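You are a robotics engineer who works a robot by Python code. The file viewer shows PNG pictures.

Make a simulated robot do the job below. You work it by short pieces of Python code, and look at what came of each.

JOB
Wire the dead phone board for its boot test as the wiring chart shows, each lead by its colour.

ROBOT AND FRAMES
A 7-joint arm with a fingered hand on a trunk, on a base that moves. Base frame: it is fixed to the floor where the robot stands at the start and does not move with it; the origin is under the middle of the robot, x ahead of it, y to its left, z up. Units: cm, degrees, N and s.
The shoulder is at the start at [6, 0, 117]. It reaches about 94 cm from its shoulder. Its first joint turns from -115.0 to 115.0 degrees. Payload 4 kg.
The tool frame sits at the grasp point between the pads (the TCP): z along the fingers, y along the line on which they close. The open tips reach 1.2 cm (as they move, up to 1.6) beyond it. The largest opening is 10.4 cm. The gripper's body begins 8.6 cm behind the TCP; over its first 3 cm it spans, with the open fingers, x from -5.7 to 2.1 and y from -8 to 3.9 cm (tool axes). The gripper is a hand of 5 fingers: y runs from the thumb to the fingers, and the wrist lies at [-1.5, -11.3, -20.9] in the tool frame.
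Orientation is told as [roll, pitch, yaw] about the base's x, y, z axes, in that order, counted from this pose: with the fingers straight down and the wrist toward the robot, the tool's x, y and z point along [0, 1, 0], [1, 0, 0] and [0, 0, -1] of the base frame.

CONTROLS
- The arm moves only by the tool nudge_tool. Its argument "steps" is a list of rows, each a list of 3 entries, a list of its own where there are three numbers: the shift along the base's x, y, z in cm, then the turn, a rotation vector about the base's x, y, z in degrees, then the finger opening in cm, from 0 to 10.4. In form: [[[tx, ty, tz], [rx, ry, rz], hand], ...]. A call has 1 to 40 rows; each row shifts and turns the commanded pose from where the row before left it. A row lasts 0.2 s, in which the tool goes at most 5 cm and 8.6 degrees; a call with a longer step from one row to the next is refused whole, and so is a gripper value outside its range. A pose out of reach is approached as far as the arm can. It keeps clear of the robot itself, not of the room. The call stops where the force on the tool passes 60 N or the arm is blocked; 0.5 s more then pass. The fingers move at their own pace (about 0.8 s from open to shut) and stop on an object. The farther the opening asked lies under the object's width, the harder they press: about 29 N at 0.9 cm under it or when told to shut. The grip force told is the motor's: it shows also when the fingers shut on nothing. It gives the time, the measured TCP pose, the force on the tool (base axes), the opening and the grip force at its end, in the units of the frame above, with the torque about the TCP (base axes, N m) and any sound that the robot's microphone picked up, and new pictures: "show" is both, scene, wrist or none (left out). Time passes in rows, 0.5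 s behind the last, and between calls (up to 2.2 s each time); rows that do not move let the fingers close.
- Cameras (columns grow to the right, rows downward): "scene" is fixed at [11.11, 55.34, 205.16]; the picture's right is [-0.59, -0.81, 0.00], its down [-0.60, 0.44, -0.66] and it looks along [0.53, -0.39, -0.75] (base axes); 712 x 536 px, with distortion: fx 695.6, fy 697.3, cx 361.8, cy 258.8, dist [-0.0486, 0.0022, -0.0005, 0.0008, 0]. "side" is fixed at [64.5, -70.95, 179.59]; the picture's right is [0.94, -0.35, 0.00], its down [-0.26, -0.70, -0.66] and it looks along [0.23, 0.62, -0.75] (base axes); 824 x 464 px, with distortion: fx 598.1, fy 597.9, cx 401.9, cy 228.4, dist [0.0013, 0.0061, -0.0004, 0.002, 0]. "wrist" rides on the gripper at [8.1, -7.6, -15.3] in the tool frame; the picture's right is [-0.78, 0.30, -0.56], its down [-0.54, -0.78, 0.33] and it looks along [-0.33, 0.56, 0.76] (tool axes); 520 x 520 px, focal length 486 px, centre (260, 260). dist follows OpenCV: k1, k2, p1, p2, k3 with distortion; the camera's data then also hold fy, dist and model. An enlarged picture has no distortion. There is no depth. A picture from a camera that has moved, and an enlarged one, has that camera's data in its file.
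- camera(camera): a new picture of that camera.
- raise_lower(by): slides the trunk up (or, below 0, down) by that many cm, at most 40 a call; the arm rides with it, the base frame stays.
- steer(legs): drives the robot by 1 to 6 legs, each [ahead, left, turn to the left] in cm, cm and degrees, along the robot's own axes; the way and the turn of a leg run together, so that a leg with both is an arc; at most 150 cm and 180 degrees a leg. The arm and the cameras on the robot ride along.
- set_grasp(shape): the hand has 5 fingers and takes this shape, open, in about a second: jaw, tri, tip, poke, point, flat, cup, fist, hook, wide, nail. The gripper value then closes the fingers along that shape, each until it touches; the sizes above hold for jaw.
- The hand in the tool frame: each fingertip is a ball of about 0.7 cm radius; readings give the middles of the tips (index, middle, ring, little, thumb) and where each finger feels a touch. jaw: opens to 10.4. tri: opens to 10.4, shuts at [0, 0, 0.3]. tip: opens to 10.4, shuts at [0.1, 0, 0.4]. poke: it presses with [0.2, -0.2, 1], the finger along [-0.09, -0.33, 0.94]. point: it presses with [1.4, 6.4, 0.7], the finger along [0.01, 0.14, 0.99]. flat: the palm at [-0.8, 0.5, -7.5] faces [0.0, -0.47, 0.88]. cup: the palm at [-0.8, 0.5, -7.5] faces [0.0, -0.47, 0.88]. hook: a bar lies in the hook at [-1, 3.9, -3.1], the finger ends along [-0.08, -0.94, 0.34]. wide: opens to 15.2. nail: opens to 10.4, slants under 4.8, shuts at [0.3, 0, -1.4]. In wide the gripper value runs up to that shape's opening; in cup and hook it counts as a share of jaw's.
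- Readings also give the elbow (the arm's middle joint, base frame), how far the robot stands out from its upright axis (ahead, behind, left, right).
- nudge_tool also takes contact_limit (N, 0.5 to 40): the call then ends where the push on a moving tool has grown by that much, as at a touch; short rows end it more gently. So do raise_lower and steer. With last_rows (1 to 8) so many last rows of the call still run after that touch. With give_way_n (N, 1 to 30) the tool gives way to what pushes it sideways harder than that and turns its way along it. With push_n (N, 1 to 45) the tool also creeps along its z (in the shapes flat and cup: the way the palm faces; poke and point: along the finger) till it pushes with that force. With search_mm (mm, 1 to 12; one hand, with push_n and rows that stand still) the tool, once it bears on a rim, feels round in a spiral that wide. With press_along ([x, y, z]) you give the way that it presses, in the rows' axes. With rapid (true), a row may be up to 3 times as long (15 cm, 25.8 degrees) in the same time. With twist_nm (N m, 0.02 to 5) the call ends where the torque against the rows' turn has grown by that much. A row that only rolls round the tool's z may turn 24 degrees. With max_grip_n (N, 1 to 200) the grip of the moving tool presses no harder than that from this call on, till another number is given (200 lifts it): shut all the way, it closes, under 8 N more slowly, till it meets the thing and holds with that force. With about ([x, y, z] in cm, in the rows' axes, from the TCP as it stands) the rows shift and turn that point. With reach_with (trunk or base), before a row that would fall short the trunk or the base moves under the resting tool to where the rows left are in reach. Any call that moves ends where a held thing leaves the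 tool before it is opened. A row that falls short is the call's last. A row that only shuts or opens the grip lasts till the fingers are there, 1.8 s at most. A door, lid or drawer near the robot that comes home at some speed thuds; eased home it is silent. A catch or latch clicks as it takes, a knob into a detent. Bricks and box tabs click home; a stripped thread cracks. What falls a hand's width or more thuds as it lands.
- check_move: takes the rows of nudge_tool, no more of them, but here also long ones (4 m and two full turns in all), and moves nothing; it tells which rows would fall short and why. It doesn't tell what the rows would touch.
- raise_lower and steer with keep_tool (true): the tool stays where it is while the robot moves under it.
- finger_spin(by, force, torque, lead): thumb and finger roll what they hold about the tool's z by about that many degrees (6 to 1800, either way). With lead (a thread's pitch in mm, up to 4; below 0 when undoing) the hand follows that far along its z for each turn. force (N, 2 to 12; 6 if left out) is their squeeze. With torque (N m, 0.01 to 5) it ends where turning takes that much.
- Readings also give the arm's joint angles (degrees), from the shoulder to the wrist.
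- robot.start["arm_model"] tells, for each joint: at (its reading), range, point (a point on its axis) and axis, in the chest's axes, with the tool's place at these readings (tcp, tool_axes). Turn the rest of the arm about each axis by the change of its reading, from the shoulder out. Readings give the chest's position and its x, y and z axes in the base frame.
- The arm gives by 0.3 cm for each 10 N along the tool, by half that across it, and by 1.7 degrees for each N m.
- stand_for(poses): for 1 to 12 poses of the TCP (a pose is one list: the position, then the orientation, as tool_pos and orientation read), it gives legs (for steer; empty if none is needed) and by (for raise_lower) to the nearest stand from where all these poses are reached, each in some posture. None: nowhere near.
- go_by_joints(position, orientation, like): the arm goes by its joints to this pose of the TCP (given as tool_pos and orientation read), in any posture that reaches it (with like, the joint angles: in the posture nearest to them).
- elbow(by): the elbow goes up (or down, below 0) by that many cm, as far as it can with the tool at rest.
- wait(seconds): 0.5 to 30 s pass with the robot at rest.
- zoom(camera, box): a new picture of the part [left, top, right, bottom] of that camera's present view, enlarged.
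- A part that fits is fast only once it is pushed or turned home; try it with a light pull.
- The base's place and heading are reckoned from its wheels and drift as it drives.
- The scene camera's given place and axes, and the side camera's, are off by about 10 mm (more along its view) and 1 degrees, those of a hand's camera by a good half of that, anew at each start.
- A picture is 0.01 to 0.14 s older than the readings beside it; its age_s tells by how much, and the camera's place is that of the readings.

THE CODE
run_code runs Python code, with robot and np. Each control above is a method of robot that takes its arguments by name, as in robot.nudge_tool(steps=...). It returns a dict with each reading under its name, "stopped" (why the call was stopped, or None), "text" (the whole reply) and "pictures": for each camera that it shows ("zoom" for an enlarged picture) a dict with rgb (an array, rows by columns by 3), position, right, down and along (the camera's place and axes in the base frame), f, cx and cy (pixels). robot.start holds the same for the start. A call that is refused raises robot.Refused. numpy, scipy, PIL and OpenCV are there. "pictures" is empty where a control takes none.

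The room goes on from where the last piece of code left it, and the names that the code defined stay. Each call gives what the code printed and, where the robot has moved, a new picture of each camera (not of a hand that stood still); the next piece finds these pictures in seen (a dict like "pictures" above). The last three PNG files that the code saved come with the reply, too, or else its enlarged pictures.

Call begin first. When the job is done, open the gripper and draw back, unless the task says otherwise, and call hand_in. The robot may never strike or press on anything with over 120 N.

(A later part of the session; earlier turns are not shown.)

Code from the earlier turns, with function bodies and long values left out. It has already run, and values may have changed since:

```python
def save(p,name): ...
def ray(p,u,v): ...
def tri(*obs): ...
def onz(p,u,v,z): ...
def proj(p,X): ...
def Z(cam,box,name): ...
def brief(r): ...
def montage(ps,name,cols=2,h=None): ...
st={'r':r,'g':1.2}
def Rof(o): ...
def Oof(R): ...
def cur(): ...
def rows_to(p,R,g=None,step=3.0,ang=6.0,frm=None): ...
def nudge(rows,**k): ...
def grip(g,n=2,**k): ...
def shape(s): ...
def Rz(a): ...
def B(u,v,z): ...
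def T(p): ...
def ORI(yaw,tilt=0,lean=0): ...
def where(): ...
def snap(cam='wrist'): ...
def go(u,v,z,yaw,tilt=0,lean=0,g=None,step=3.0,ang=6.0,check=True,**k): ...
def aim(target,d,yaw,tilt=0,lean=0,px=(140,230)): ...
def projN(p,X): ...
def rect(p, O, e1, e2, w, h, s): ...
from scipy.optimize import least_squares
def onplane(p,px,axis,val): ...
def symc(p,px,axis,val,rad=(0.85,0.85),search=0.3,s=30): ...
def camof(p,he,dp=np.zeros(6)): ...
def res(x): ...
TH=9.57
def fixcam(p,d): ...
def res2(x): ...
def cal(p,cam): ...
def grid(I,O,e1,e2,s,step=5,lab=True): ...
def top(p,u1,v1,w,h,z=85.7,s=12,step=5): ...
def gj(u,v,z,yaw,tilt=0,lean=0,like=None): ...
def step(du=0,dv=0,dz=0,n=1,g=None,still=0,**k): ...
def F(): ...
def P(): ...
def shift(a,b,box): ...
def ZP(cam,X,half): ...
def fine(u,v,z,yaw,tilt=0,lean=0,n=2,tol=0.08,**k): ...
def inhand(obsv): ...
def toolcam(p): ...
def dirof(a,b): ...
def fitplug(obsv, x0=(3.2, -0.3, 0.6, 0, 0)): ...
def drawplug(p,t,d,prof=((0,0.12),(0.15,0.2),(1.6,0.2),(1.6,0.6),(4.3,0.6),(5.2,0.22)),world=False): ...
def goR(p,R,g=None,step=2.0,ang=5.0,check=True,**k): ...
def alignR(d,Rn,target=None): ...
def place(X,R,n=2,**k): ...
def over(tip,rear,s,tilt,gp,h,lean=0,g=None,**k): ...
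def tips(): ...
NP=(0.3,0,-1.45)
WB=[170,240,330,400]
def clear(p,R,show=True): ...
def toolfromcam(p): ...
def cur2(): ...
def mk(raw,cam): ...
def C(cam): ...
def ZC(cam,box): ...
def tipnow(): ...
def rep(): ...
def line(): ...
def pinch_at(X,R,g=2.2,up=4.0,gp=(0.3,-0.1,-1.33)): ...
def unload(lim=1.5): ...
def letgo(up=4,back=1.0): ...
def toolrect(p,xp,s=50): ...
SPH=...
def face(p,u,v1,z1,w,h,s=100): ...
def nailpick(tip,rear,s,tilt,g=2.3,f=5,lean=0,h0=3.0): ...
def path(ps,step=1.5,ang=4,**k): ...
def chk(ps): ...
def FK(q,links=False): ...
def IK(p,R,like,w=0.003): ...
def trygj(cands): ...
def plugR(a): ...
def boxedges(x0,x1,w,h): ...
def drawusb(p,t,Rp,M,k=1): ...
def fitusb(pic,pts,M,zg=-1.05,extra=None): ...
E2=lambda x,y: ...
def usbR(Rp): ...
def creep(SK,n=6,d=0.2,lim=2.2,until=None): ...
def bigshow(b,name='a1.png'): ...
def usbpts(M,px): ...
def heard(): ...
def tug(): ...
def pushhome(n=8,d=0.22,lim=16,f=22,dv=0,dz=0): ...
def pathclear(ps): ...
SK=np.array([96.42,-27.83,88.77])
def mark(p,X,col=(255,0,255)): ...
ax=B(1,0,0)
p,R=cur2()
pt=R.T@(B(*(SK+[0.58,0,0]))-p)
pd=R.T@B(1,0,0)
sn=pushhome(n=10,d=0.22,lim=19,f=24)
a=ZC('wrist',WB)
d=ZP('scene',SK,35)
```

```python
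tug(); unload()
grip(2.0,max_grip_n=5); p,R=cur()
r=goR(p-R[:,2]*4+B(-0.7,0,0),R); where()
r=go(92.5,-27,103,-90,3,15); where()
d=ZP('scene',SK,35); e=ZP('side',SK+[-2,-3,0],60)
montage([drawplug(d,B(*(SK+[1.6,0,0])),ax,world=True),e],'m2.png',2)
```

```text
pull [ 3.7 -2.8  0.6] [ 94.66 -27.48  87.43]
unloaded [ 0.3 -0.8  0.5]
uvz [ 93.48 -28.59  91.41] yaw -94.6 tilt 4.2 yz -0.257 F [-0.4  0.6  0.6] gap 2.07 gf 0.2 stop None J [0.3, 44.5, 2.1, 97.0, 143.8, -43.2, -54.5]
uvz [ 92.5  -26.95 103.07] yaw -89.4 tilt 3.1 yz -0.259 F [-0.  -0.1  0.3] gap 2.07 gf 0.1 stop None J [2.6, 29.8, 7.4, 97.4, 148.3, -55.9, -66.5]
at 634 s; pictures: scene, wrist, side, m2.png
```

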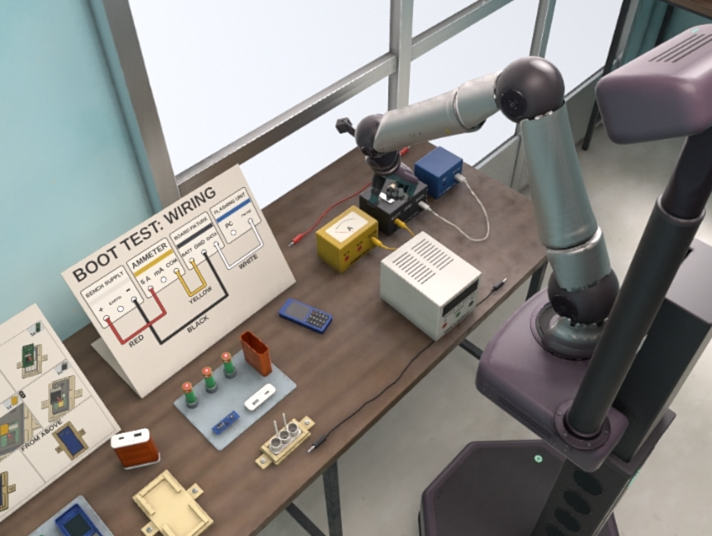

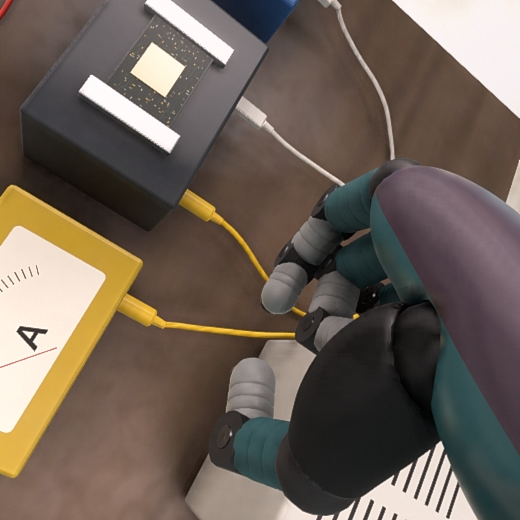

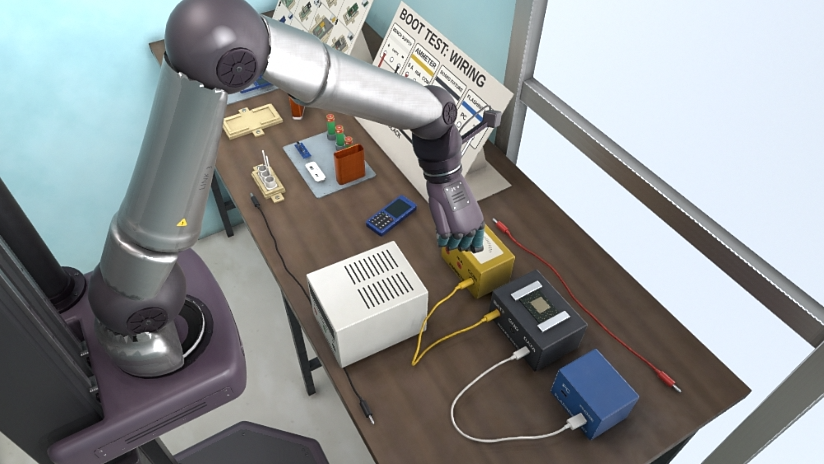

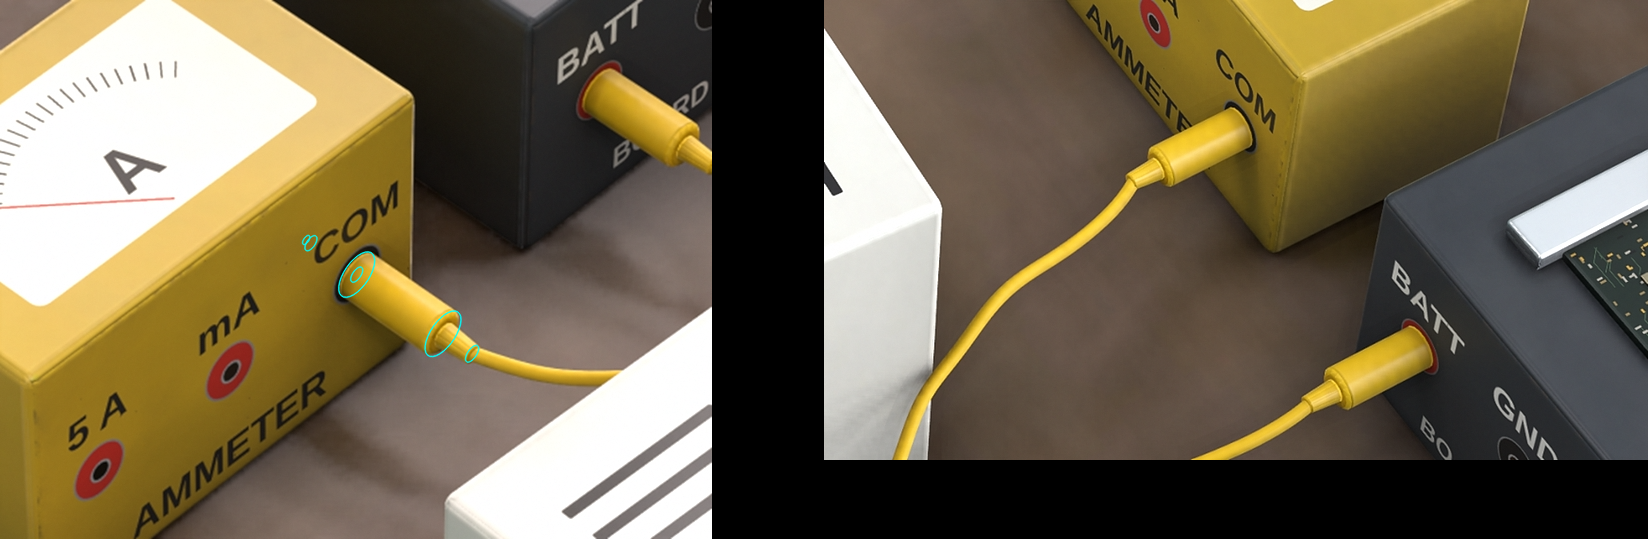

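```python
print(robot.start['text'][:1500])
X=(111,-17,85.6)
a=ZP('scene',X,40); e=ZP('side',X,45)
montage([top(a,116,-10,14,10,z=85.63,s=50,step=1),top(e,116,-10,14,10,z=85.63,s=50,step=1)],'m2.png',2)
print(SPH)
for tl in (0,5,9):
  for ln in (0,8):
    R=ORI(0,tl,ln); print(tl,ln,end=' '); clear(B(111,-18.1,85.6)-R@np.array(NP),R)
```

```text
time_s: 0.0
tool_pos: [48.01, 2.95, 115.45]
orientation: [0.0, 0.0, 0.0]
wrist_force: [0.1, 0.6, 0.6]
torque: [0.0, 0.02, -0.01]
finger_gap: 10.34
gripper_force: 0.0
shape: jaw
fingertips: [[0.58, 5.78, 0.31], [-1.12, 5.83, 0.45], [-2.76, 5.87, -0.01], [-4.29, 5.71, -1.91], [0.02, -5.91, 0.18]]
joint angles: [-9.0, -1.4, -6.1, 117.7, -4.1, 26.7, 5.9]
elbow: [5.19, 0.04, 151.69]
trunk travel left (down, up): [-75.0, 24.0]
robot x, y, heading: [0.28, -0.17, -0.2]
stands out: [55.5, 27.6, 27.6, 27.6]
chest position: [0.14, 0.22, 116.93]
chest axes: [[1.0, 0.0, -0.0007], [0.0, 1.0, -0.0007], [0.0007, 0.0007, 1.0]]
[(-1.5, -11.3, -20.9, 5.2), (-1.5, -8.6, -17.3, 4.3), (-1.5, -7.1, -15.3, 3.9), (-1.5, -5, -12.5, 3.2), (0.7, -4.0, -9.8, 1.7), (0.4, -3.8, -7.3, 1.6), (0.3, -4.5, -5.5, 1.25), (0.3, -3.6, -2.2, 0.95), (0.3, -1.3, -1.5, 0.75), (0.3, 1.1, -1.4, 0.75), (0.4, 2.7, -1.7, 0.85), (0.7, 4.25, -3.6, 0.95), (1.05, 2.7, -7.6, 1.0), (0.6, 0, -9.5, 1.5), (-4.2, 0, -9.3, 1.6), (-4, -3, -11, 1.7), (-4.7, 2, -7.8, 1.1), (-4.4, 2.5, -4.2, 1.0), (-2.7, 3, -3.8, 1.0), (-0.9, 2.9, -3.5, 0.9), (-0.9, 0.3, -3.2, 0.8), (-2.6, 0.5, -3.7, 0.9), (-3.9, 0.5, -4.3, 0.9), (8.4, -8.2, -16.1, 2.6), (4.5, -8.5, -17, 1.5)]
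0 0 clear {'amm': (0.6, 3), 'table': (-0.3, 9)}
0 8 clear {'amm': (1.5, 6), 'table': (-0.4, 10), 'chart': (2.5, 23)}
5 0 clear {'amm': (0.4, 3), 'table': (-0.2, 9)}
5 8 clear {'amm': (1.5, 6), 'table': (-0.4, 10)}
9 0 clear {'amm': (0.2, 3), 'table': (-0.2, 9)}
9 8 clear {'amm': (1.5, 6), 'table': (-0.4, 10)}
at 634 s; pictures: m2.png
```

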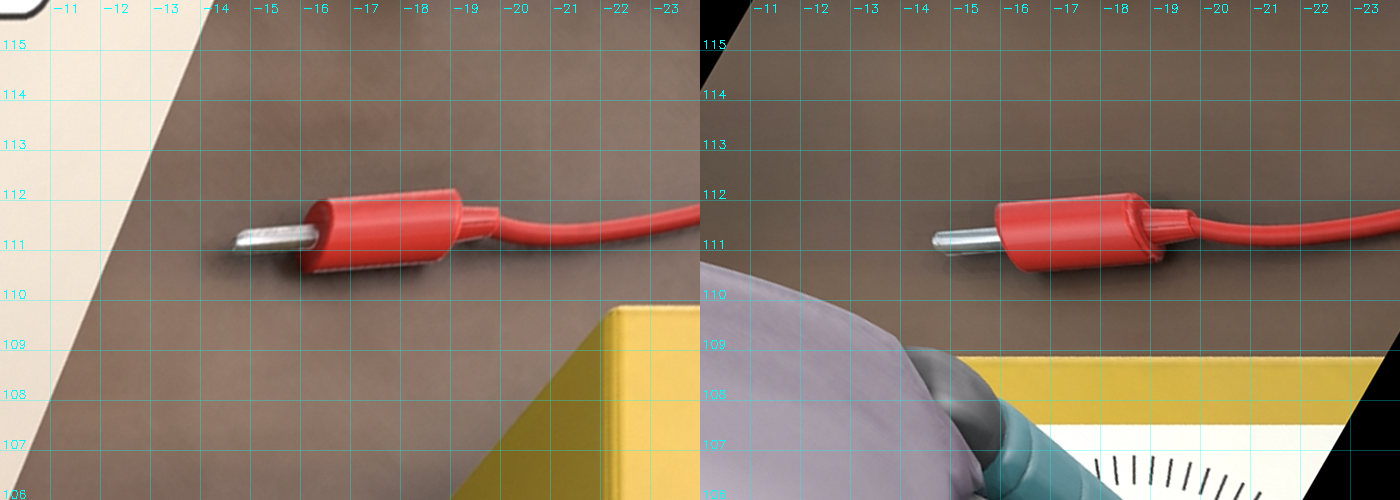

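```python
ps=[(100,-22,102,-45,5,8),(110.5,-18.5,99,4,5,2),(111.4,-18.2,91,4,5,2)]
if pathclear(ps)>0.8 and chk(ps):
    grip(2.3); path(ps,step=2.5,ang=6)
a=ZP('wrist',(111.4,-17.5,85.6),90)
montage([top(a,116,-10,14,10,z=85.63,s=50,step=1)],'m2.png',1)
```

```text
(100, -22, 102, -45, 5, 8) 8.1
(110.5, -18.5, 99, 4, 5, 2) 7.6
(111.4, -18.2, 91, 4, 5, 2) 2.5
[(100, -22, 102, -45, 5, 8), (110.5, -18.5, 99, 4, 5, 2), (111.4, -18.2, 91, 4, 5, 2)] 20 every row is in reach
uvz [111.59 -18.23  90.96] yaw 4.1 tilt 4.9 yz -0.031 F [-0.1  0.   0.3] gap 2.21 gf 0.0 stop None J [16.5, 63.4, 31.7, 71.9, 126.4, -20.1, -145.5]
  gap 2.21 gf 0.0 tips [0.28, 1.82, -1.43] [-0.88, -0.29, -4.69] [0.38, -1.86, -1.55] touch None
at 641 s; pictures: scene, wrist, side, m2.png
```

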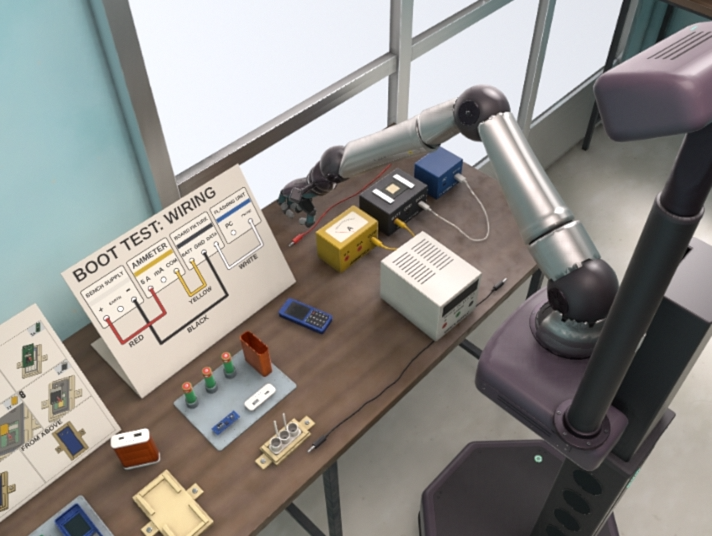

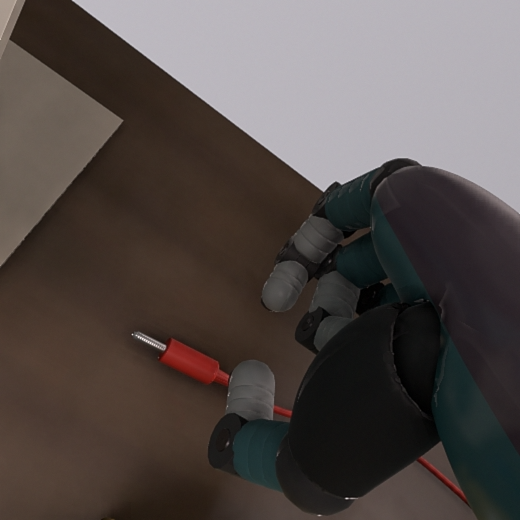

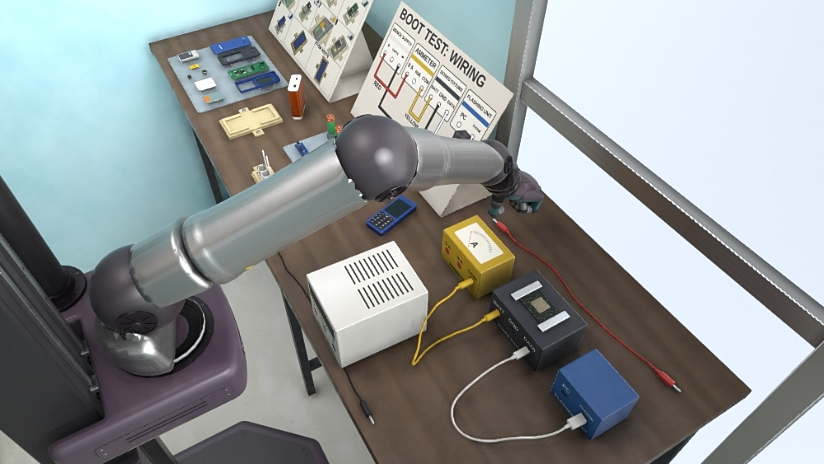

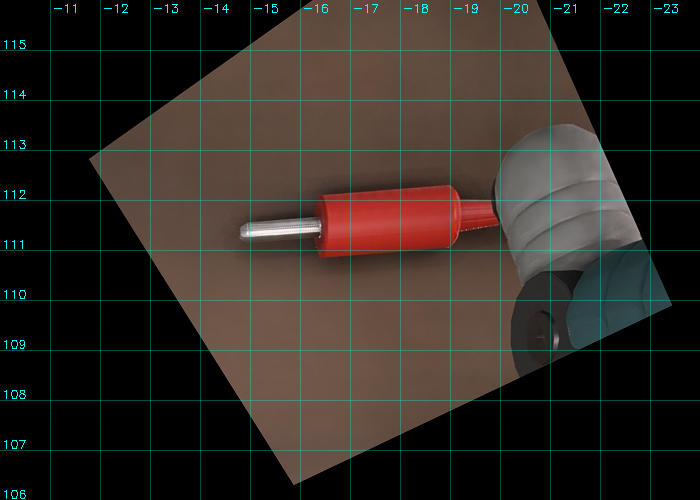

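```python
o=nailpick((111.3,-14.76),(111.7,-19.95),3.3,5,g=2.3,f=5,lean=2)
where()
if o: 
    d=ZP('scene',(111.4,-17.5,87),30)
    montage([o[0],o[1],d],'m2.png',3)
```

```text
uvz [111.56 -18.18  84.28] yaw 4.5 tilt 5.1 yz -0.035 F [ 1.1 -1.3  2.3] gap 2.24 gf 0.1 stop None J [13.0, 69.8, 25.5, 69.0, 126.2, -13.9, -144.1]
  gap 2.24 gf 0.1 tips [0.28, 1.82, -1.43] [-0.88, -0.29, -4.69] [0.38, -1.86, -1.55] touch [[0.29, 1.95, -0.61], None, None, None, None]
  gap 0.75 gf 4.7 tips [0.43, 0.96, -1.38] [-0.89, -0.26, -5.56] [0.3, -1.31, -1.53] touch [[0.51, 0.82, -1.07], None, None, None, [0.31, -0.73, -1.34]]
  gap 0.67 gf 5.0 tips [0.39, 0.95, -1.32] [-0.74, -0.3, -5.76] [0.18, -1.33, -1.6] touch [[0.29, 0.47, -1.32], None, None, None, [0.29, -0.68, -1.39]]
uvz [111.52 -18.35  85.87] yaw 4.5 tilt 5.0 yz -0.035 F [ 0.4 -0.1  0.1] gap 0.67 gf 5.0 stop None J [14.0, 68.4, 27.3, 69.6, 126.1, -15.5, -144.7]
at 650 s; pictures: scene, wrist, side
```

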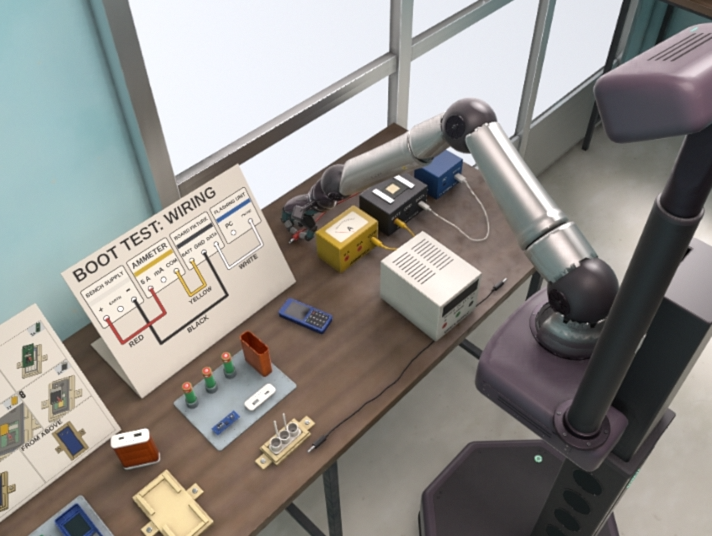

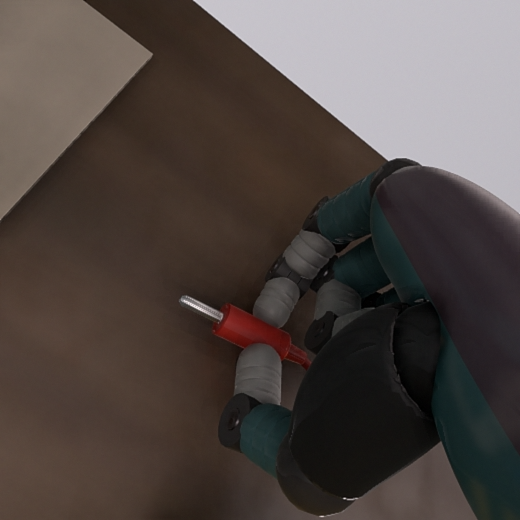

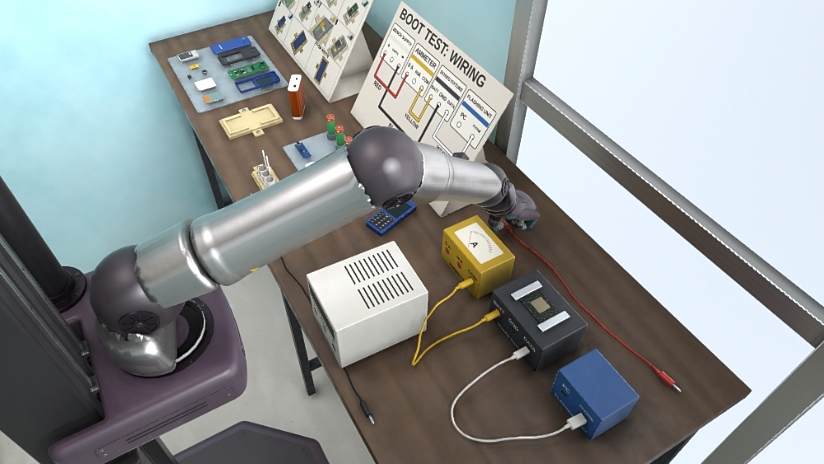

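```python
grip(0,n=1,max_grip_n=7)
ps=[(111.3,-17.5,92,4,5,2),(111,-16.5,103,0,8,2)]
if pathclear(ps)>-0.5 and chk(ps): path(ps,step=1.2,ang=3)
a=ZC('wrist',WB); save(a,'a.png')
```

```text
(111.3, -17.5, 92, 4, 5, 2) 1.5
(111, -16.5, 103, 0, 8, 2) 2.6
[(111.3, -17.5, 92, 4, 5, 2), (111, -16.5, 103, 0, 8, 2)] 7 every row is in reach
uvz [111.09 -16.52 103.2 ] yaw 0.2 tilt 8.2 yz -0.038 F [-0.1  0.1  0.1] gap 0.65 gf 7.0 stop None J [19.6, 52.2, 39.5, 72.7, 134.7, -31.6, -147.0]
  gap 0.65 gf 7.0 tips [0.38, 0.86, -1.25] [-0.76, -0.32, -5.8] [0.27, -1.15, -1.45] touch [[0.32, 0.52, -1.15], None, None, None, [0.31, -0.69, -1.27]]
at 655 s; pictures: scene, wrist, side, a.png
```

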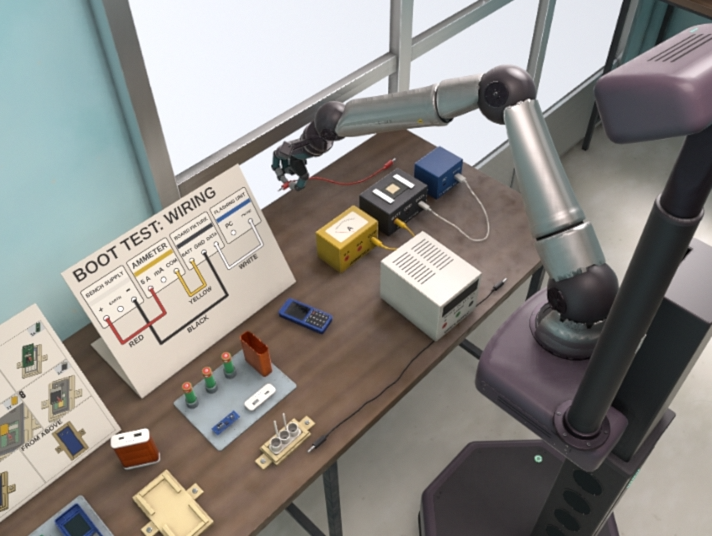

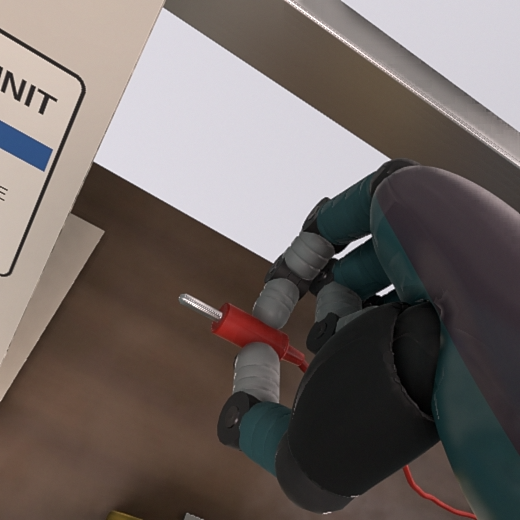

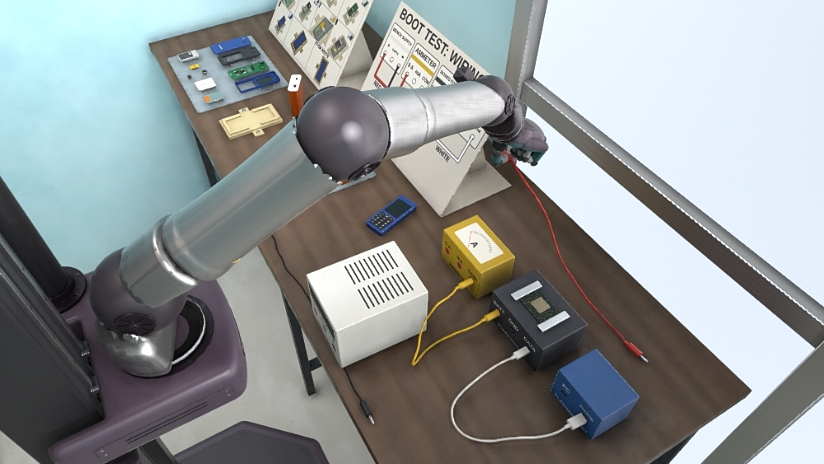

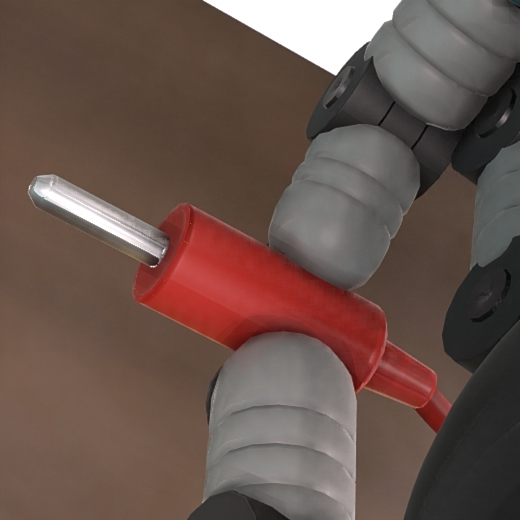

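```python
print(st['r']['trunk travel left (down, up)'])
r=robot.raise_lower(by=12,contact_limit=6); st['r']=r; where(); tips()
r=robot.raise_lower(by=10,contact_limit=6); st['r']=r; where(); tips()
print(st['r']['trunk travel left (down, up)'])
a=ZC('wrist',WB); save(a,'a.png')
```

```text
[-74.8, 24.2]
uvz [111.18 -16.64 115.03] yaw 0.2 tilt 8.2 yz -0.038 F [0.3 1.  0.1] gap 0.68 gf 7.1 stop None J [19.2, 52.1, 38.7, 72.7, 135.7, -31.3, -147.6]
  gap 0.68 gf 7.1 tips [0.4, 0.87, -1.39] [-0.76, -0.32, -5.8] [0.27, -1.15, -1.45] touch [[0.3, 0.45, -1.22], None, None, None, [0.37, -0.69, -1.31]]
uvz [111.1  -16.55 124.98] yaw 0.2 tilt 8.2 yz -0.038 F [-0.3  0.5  0.1] gap 0.61 gf 7.3 stop None J [19.2, 52.1, 38.8, 72.6, 135.7, -31.4, -147.6]
  gap 0.61 gf 7.3 tips [0.4, 0.87, -1.39] [-0.76, -0.32, -5.8] [0.28, -1.29, -1.48] touch [[0.35, 0.43, -1.29], None, None, None, [0.32, -0.7, -1.27]]
[-96.8, 2.2]
at 671 s; pictures: scene, wrist, side, a.png
```

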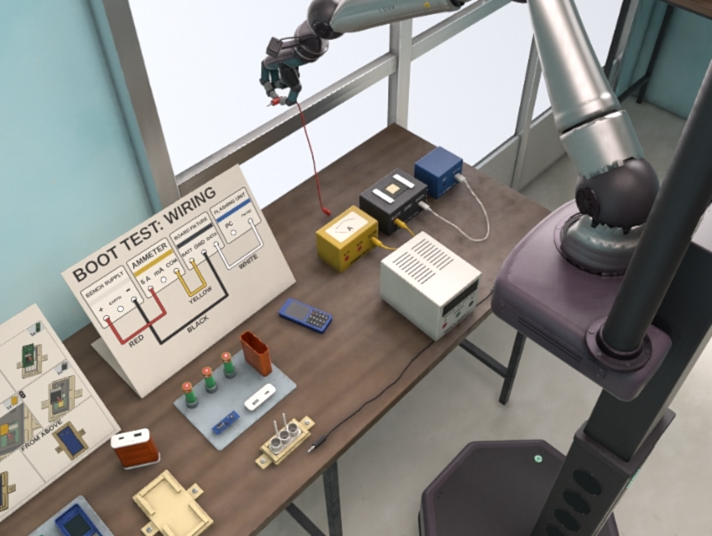

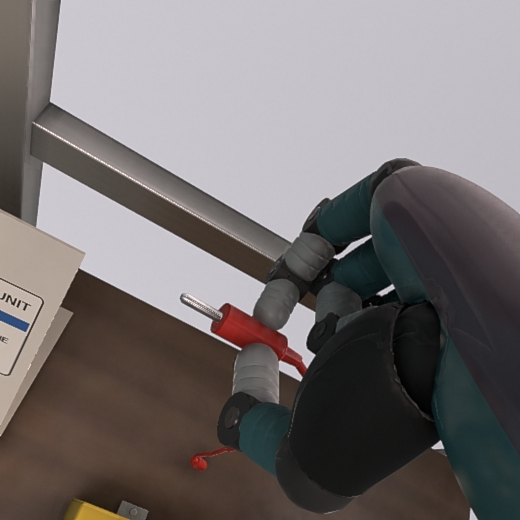

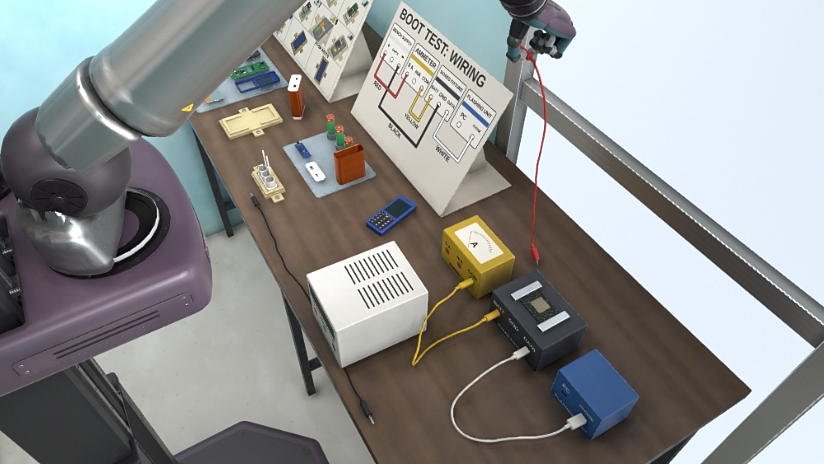

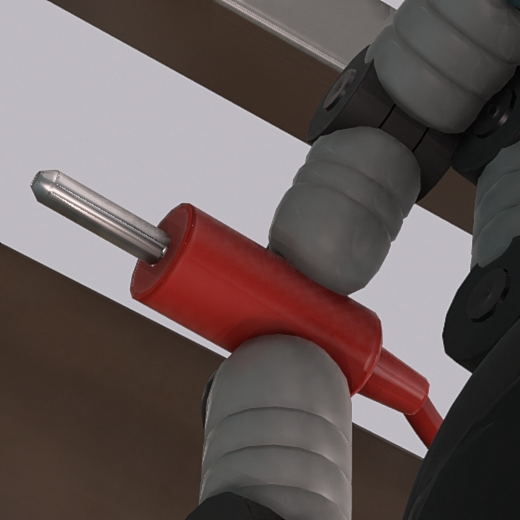

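```python
ps=[(111,-17.5,129.5,0,8,2),(109,-9,130,-10,8,2)]
if chk(ps): path(ps,step=0.6,ang=2)
robot.wait(seconds=1.5)
a=C('scene'); e=C('side'); save(ZC('wrist',WB),'a.png')
```

```text
[(111, -17.5, 129.5, 0, 8, 2), (109, -9, 130, -10, 8, 2)] 5 every row is in reach
uvz [109.02  -9.06 130.1 ] yaw -9.4 tilt 8.2 yz -0.033 F [-0.7  0.1 -0.8] gap 0.6 gf 7.3 stop None J [8.5, 44.9, 35.8, 74.1, 128.9, -38.9, -123.7]
  gap 0.6 gf 7.3 tips [0.4, 0.87, -1.39] [-0.76, -0.32, -5.8] [0.28, -1.23, -1.53] touch [[0.32, 0.38, -1.19], None, None, None, [0.3, -0.64, -1.3]]
at 680 s; pictures: scene, wrist, side, a.png
```

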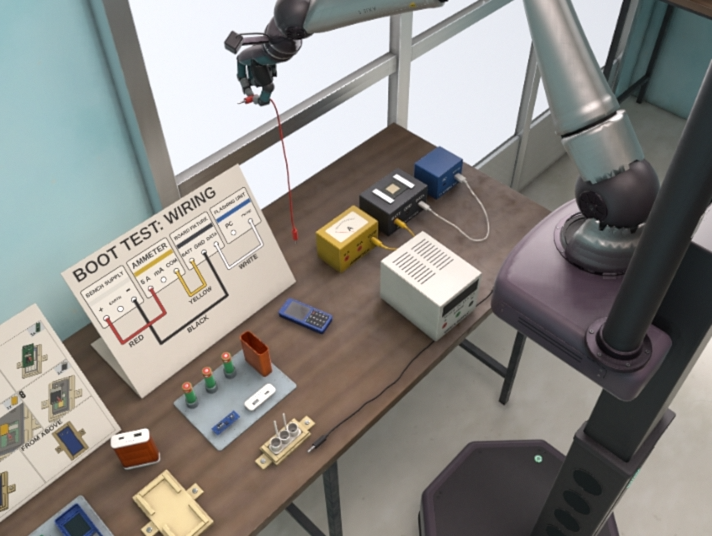

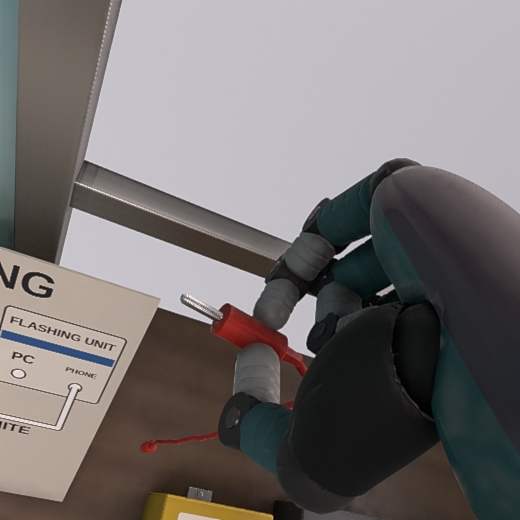

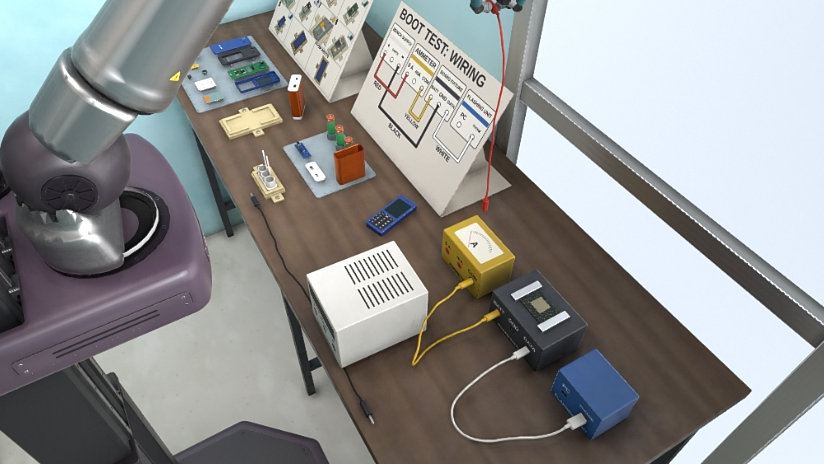

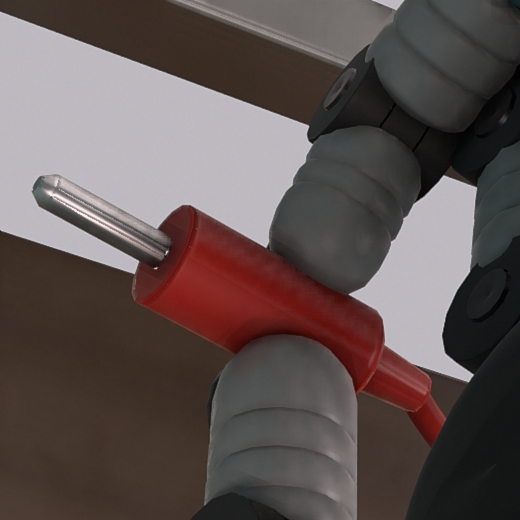

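```python
def tri2(obs):
    def rs(x): return np.concatenate([projN(p,B(*x))[0]-np.array(px) for p,px in obs])
    s=least_squares(rs,[90,-15,88]); return s.x.round(2),np.abs(s.fun).max().round(1)
print(tri2([(a,(296,235)),(e,(486,205))]))
ps=[(104,-8.5,130.5,-25,8,2),(96,-9,130.5,-55,6,5),(93,-10.5,130,-80,5,8)]
if chk(ps): path(ps,step=0.6,ang=2)
robot.wait(seconds=1.0)
a=C('scene'); e=C('side')
```

```text
(array([108.41, -14.96,  91.29]), np.float64(0.4))
[(104, -8.5, 130.5, -25, 8, 2), (96, -9, 130.5, -55, 6, 5), (93, -10.5, 130, -80, 5, 8)] 13 every row is in reach
uvz [ 93.04 -10.32 129.94] yaw -79.1 tilt 4.8 yz -0.141 F [-0.6  0.3 -0.9] gap 0.59 gf 6.9 stop None J [-11.0, 31.7, 20.3, 88.3, 138.6, -72.8, -53.0]
  gap 0.59 gf 6.9 tips [0.44, 0.9, -1.31] [-0.76, -0.32, -5.8] [0.36, -1.25, -1.54] touch [[0.29, 0.38, -1.06], None, None, None, [0.25, -0.7, -1.31]]
at 693 s; pictures: scene, wrist, side
```

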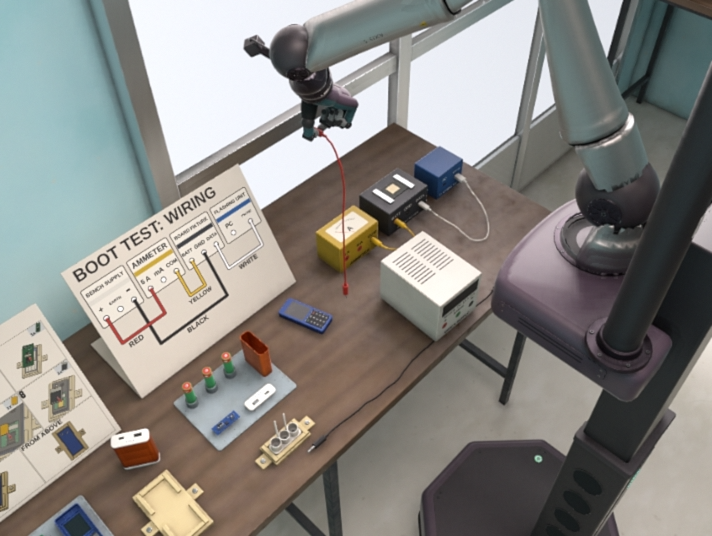

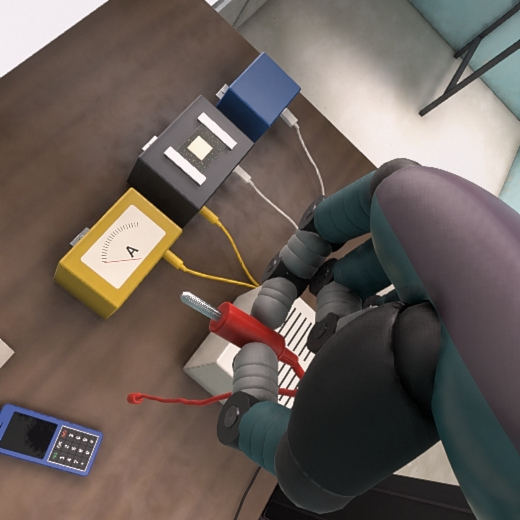

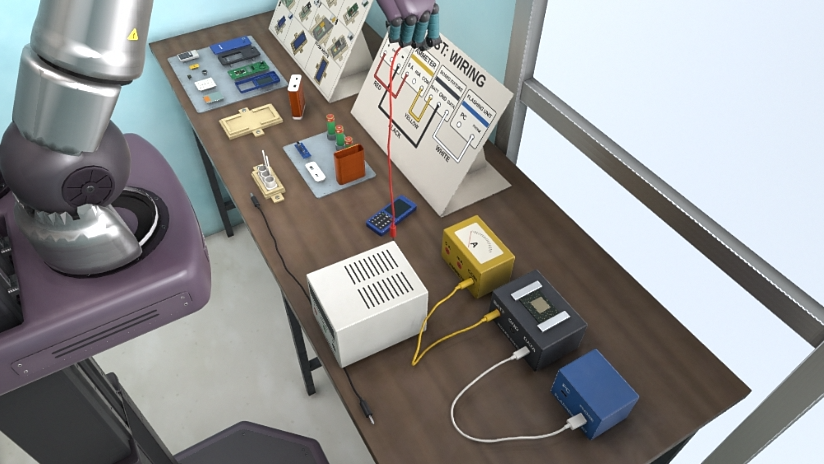

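```python
print(tri2([(a,(346,290)),(e,(393,232))]))
ps=[(90.5,-6,129,-88,5,8),(90,-6,126.3,-88,5,8),(84,-6,125,-88,5,8),(80,-6,121.5,-88,5,8),(77,-6,116,-88,5,8)]
if chk(ps): path(ps,step=0.6,ang=2)
a=C('scene'); e=C('side')
```

```text
(array([ 88.73, -11.53,  90.86]), np.float64(0.1))
[(90.5, -6, 129, -88, 5, 8), (90, -6, 126.3, -88, 5, 8), (84, -6, 125, -88, 5, 8), (80, -6, 121.5, -88, 5, 8), (77, -6, 116, -88, 5, 8)] 11 every row is in reach
uvz [ 77.03  -6.04 115.97] yaw -87.1 tilt 5.2 yz -0.143 F [ 0.3 -0.2 -0.4] gap 0.66 gf 7.0 stop None J [-26.1, 36.1, 19.1, 113.0, 137.0, -58.5, -15.7]
  gap 0.66 gf 7.0 tips [0.39, 0.87, -1.46] [-0.76, -0.32, -5.8] [0.27, -1.34, -1.5] touch [[0.17, 0.38, -1.19], None, None, None, [0.29, -0.68, -1.23]]
at 706 s; pictures: scene, wrist, side
```

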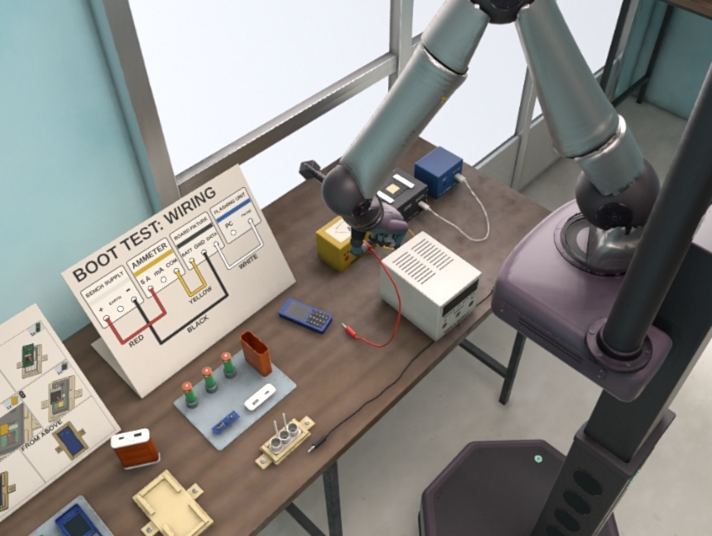

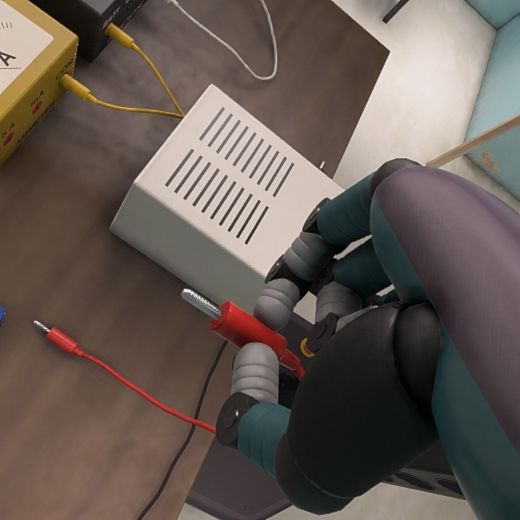

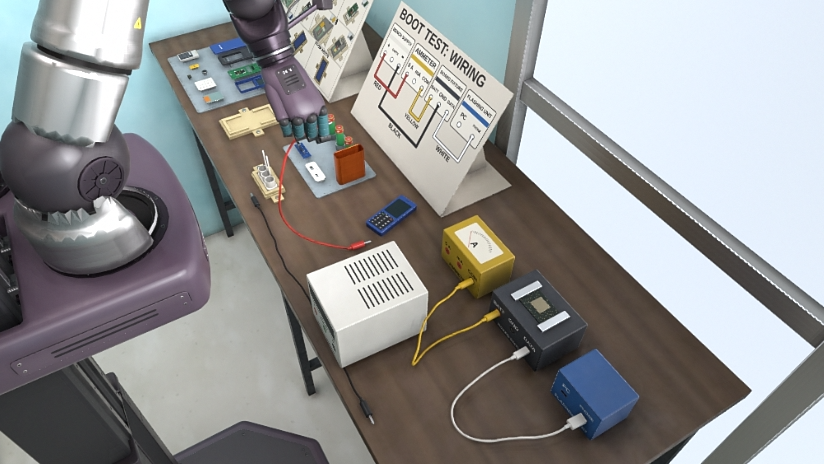

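```python
ps=[(82,-10,112,-88,5,8),(86,-12,108,-88,5,8)]
if chk(ps): path(ps,step=0.8,ang=2)
r=robot.raise_lower(by=-22,keep_tool=True); st['r']=r; where(); print(r['trunk travel left (down, up)'])
ps=[(90,-13,98,-90,4,10),(91.3,-14,90,-90,4,10)]
if pathclear(ps)>0.8 and chk(ps): path(ps,step=1,ang=2)
b=ZC('wrist',WB); X=T(cur()[0])+[1.5,0,1.3]; d=ZP('scene',X,25); e=ZP('side',X,40)
montage([b,d,e],'m2.png',2)
```

```text
[(82, -10, 112, -88, 5, 8), (86, -12, 108, -88, 5, 8)] 6 every row is in reach
uvz [ 86.07 -11.89 107.88] yaw -87.7 tilt 4.9 yz -0.141 F [0.  0.3 0.3] gap 0.66 gf 6.8 stop None J [-18.8, 50.6, 11.4, 103.0, 128.4, -49.8, -21.2]
  gap 0.66 gf 6.8 tips [0.39, 0.87, -1.46] [-0.76, -0.32, -5.8] [0.27, -1.34, -1.5] touch [[0.18, 0.32, -1.08], None, None, None, [0.25, -0.68, -1.32]]
uvz [ 86.02 -11.93 107.91] yaw -87.7 tilt 4.9 yz -0.141 F [-0.4 -0.5 -0.5] gap 0.66 gf 7.1 stop None J [-12.1, 23.4, 19.6, 100.5, 143.1, -72.8, -43.1]
[-74.8, 24.2]
(90, -13, 98, -90, 4, 10) 3.0
(91.3, -14, 90, -90, 4, 10) -0.1
at 718 s; pictures: scene, wrist, side, m2.png
```

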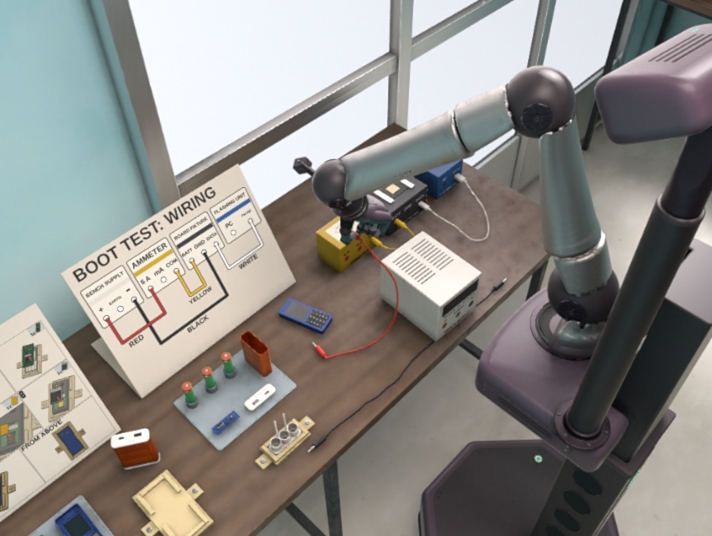

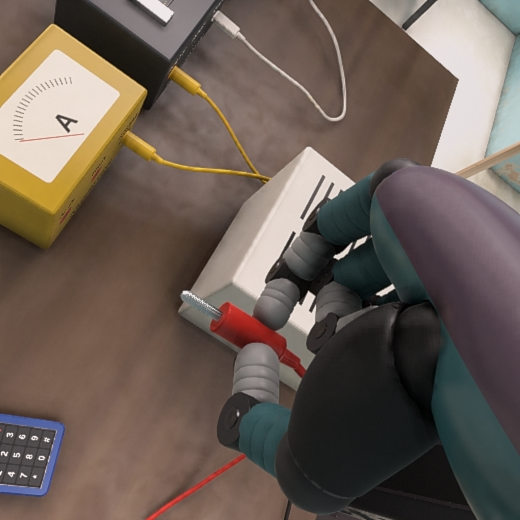

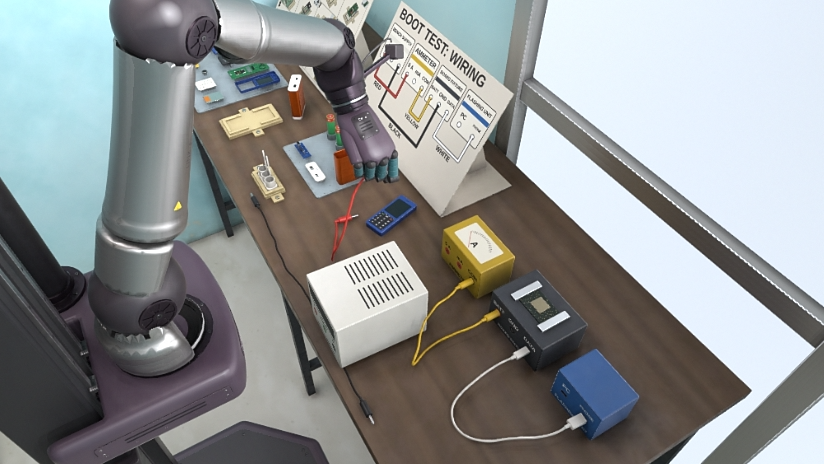

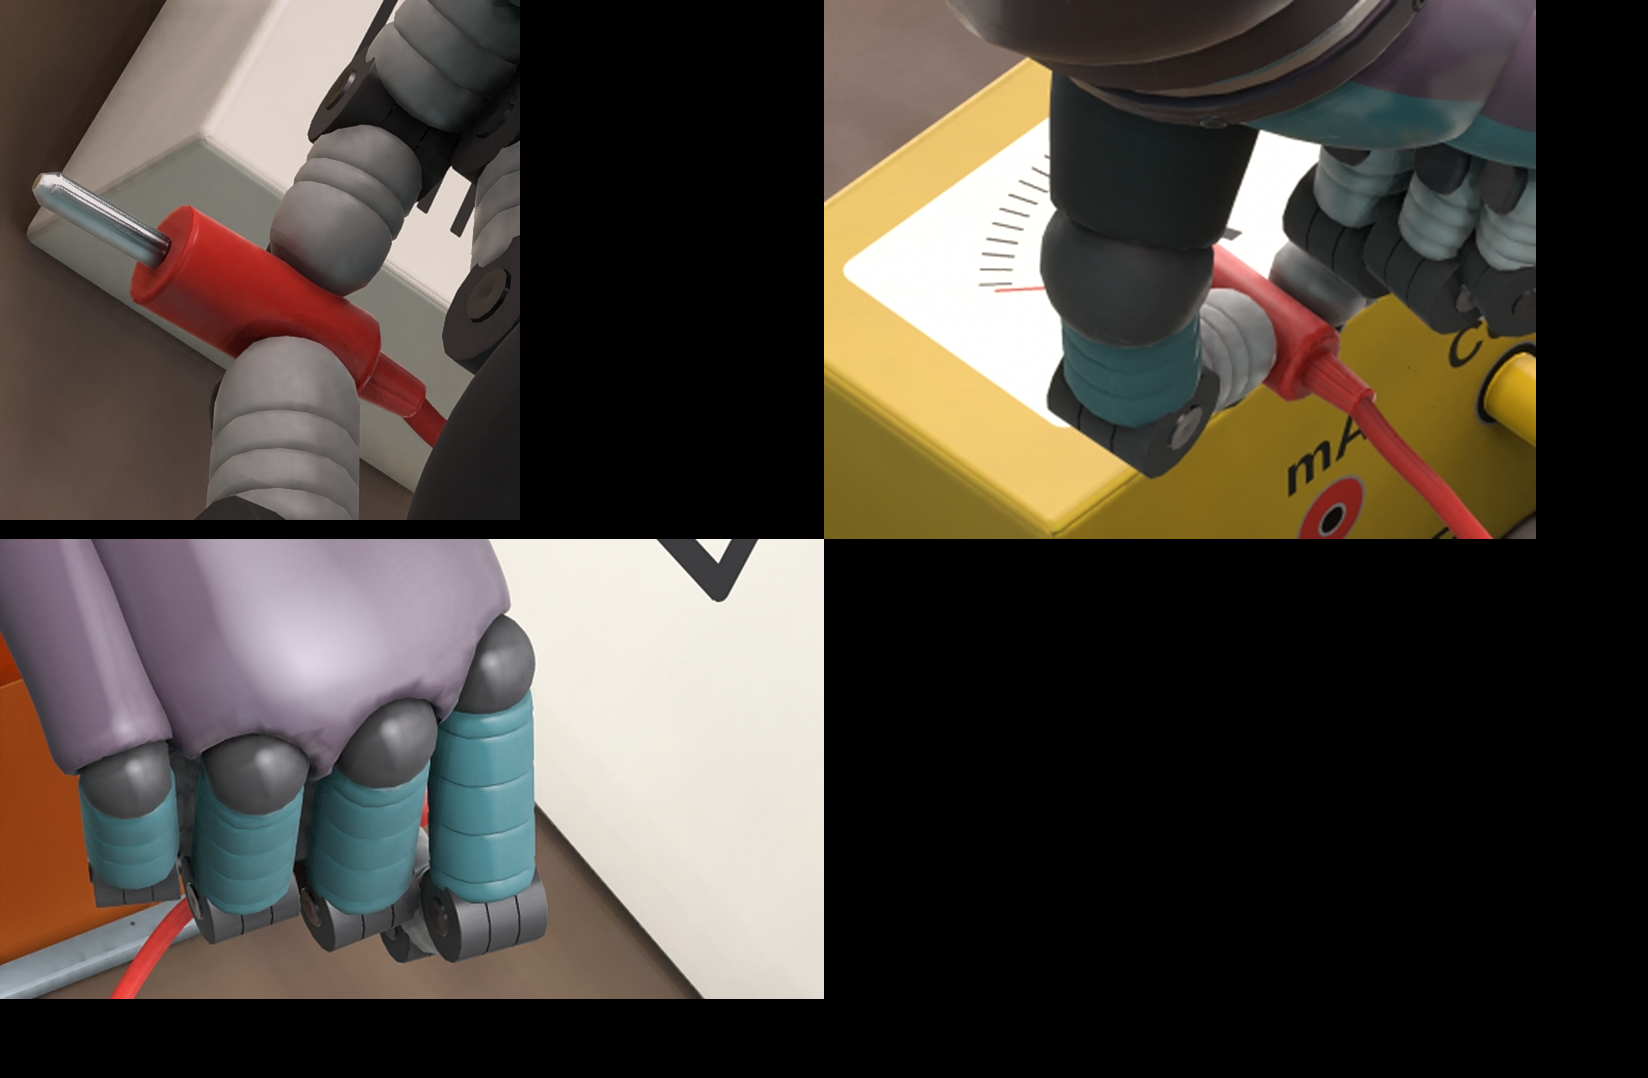

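```python
pt,pd=fitplug([(b,True,[(0,(35,183)),(1.6,(160,251)),(5.2,(419,402))]),(d,False,[(4.4,(490,366)),(5.2,(540,399))])],x0=(3.6,-0.1,-1.6,0,0))
print(pt-pd*(pt[0]-0.3)/pd[0])
montage([drawplug(b,pt,pd),drawplug(d,pt,pd)],'m1.png',2)
R=alignR(pd,ORI(-90,0,10)); print((Rz(-TH)@R).round(2))
SK=np.array([96.42,-19.45,88.77])
for X in (SK+[-0.5,0,0],SK+[1.6,0,0],SK+[-0.5,5,0]): clear(B(*X)-R@pt,R)
```

```text
tip [ 3.67 -0.33 -1.17] dir [ 1.    -0.015  0.021] ang [-0.8  1.2] off [-0.    0.    0.05  0.  ] res 1.6
[ 0.3        -0.27761433 -1.24298725]
[[ 1.   -0.01  0.02]
 [-0.02 -0.98  0.17]
 [ 0.02 -0.17 -0.98]]
clear {'sup': (1.2, 14), 'amm': (2.5, 12), 'table': (2.8, 10)}
clear {'amm': (0.5, 11), 'table': (2.8, 10)}
clear {'sup': (1.2, 16), 'amm': (2.5, 12), 'table': (2.8, 10)}
at 718 s; pictures: m1.png
```

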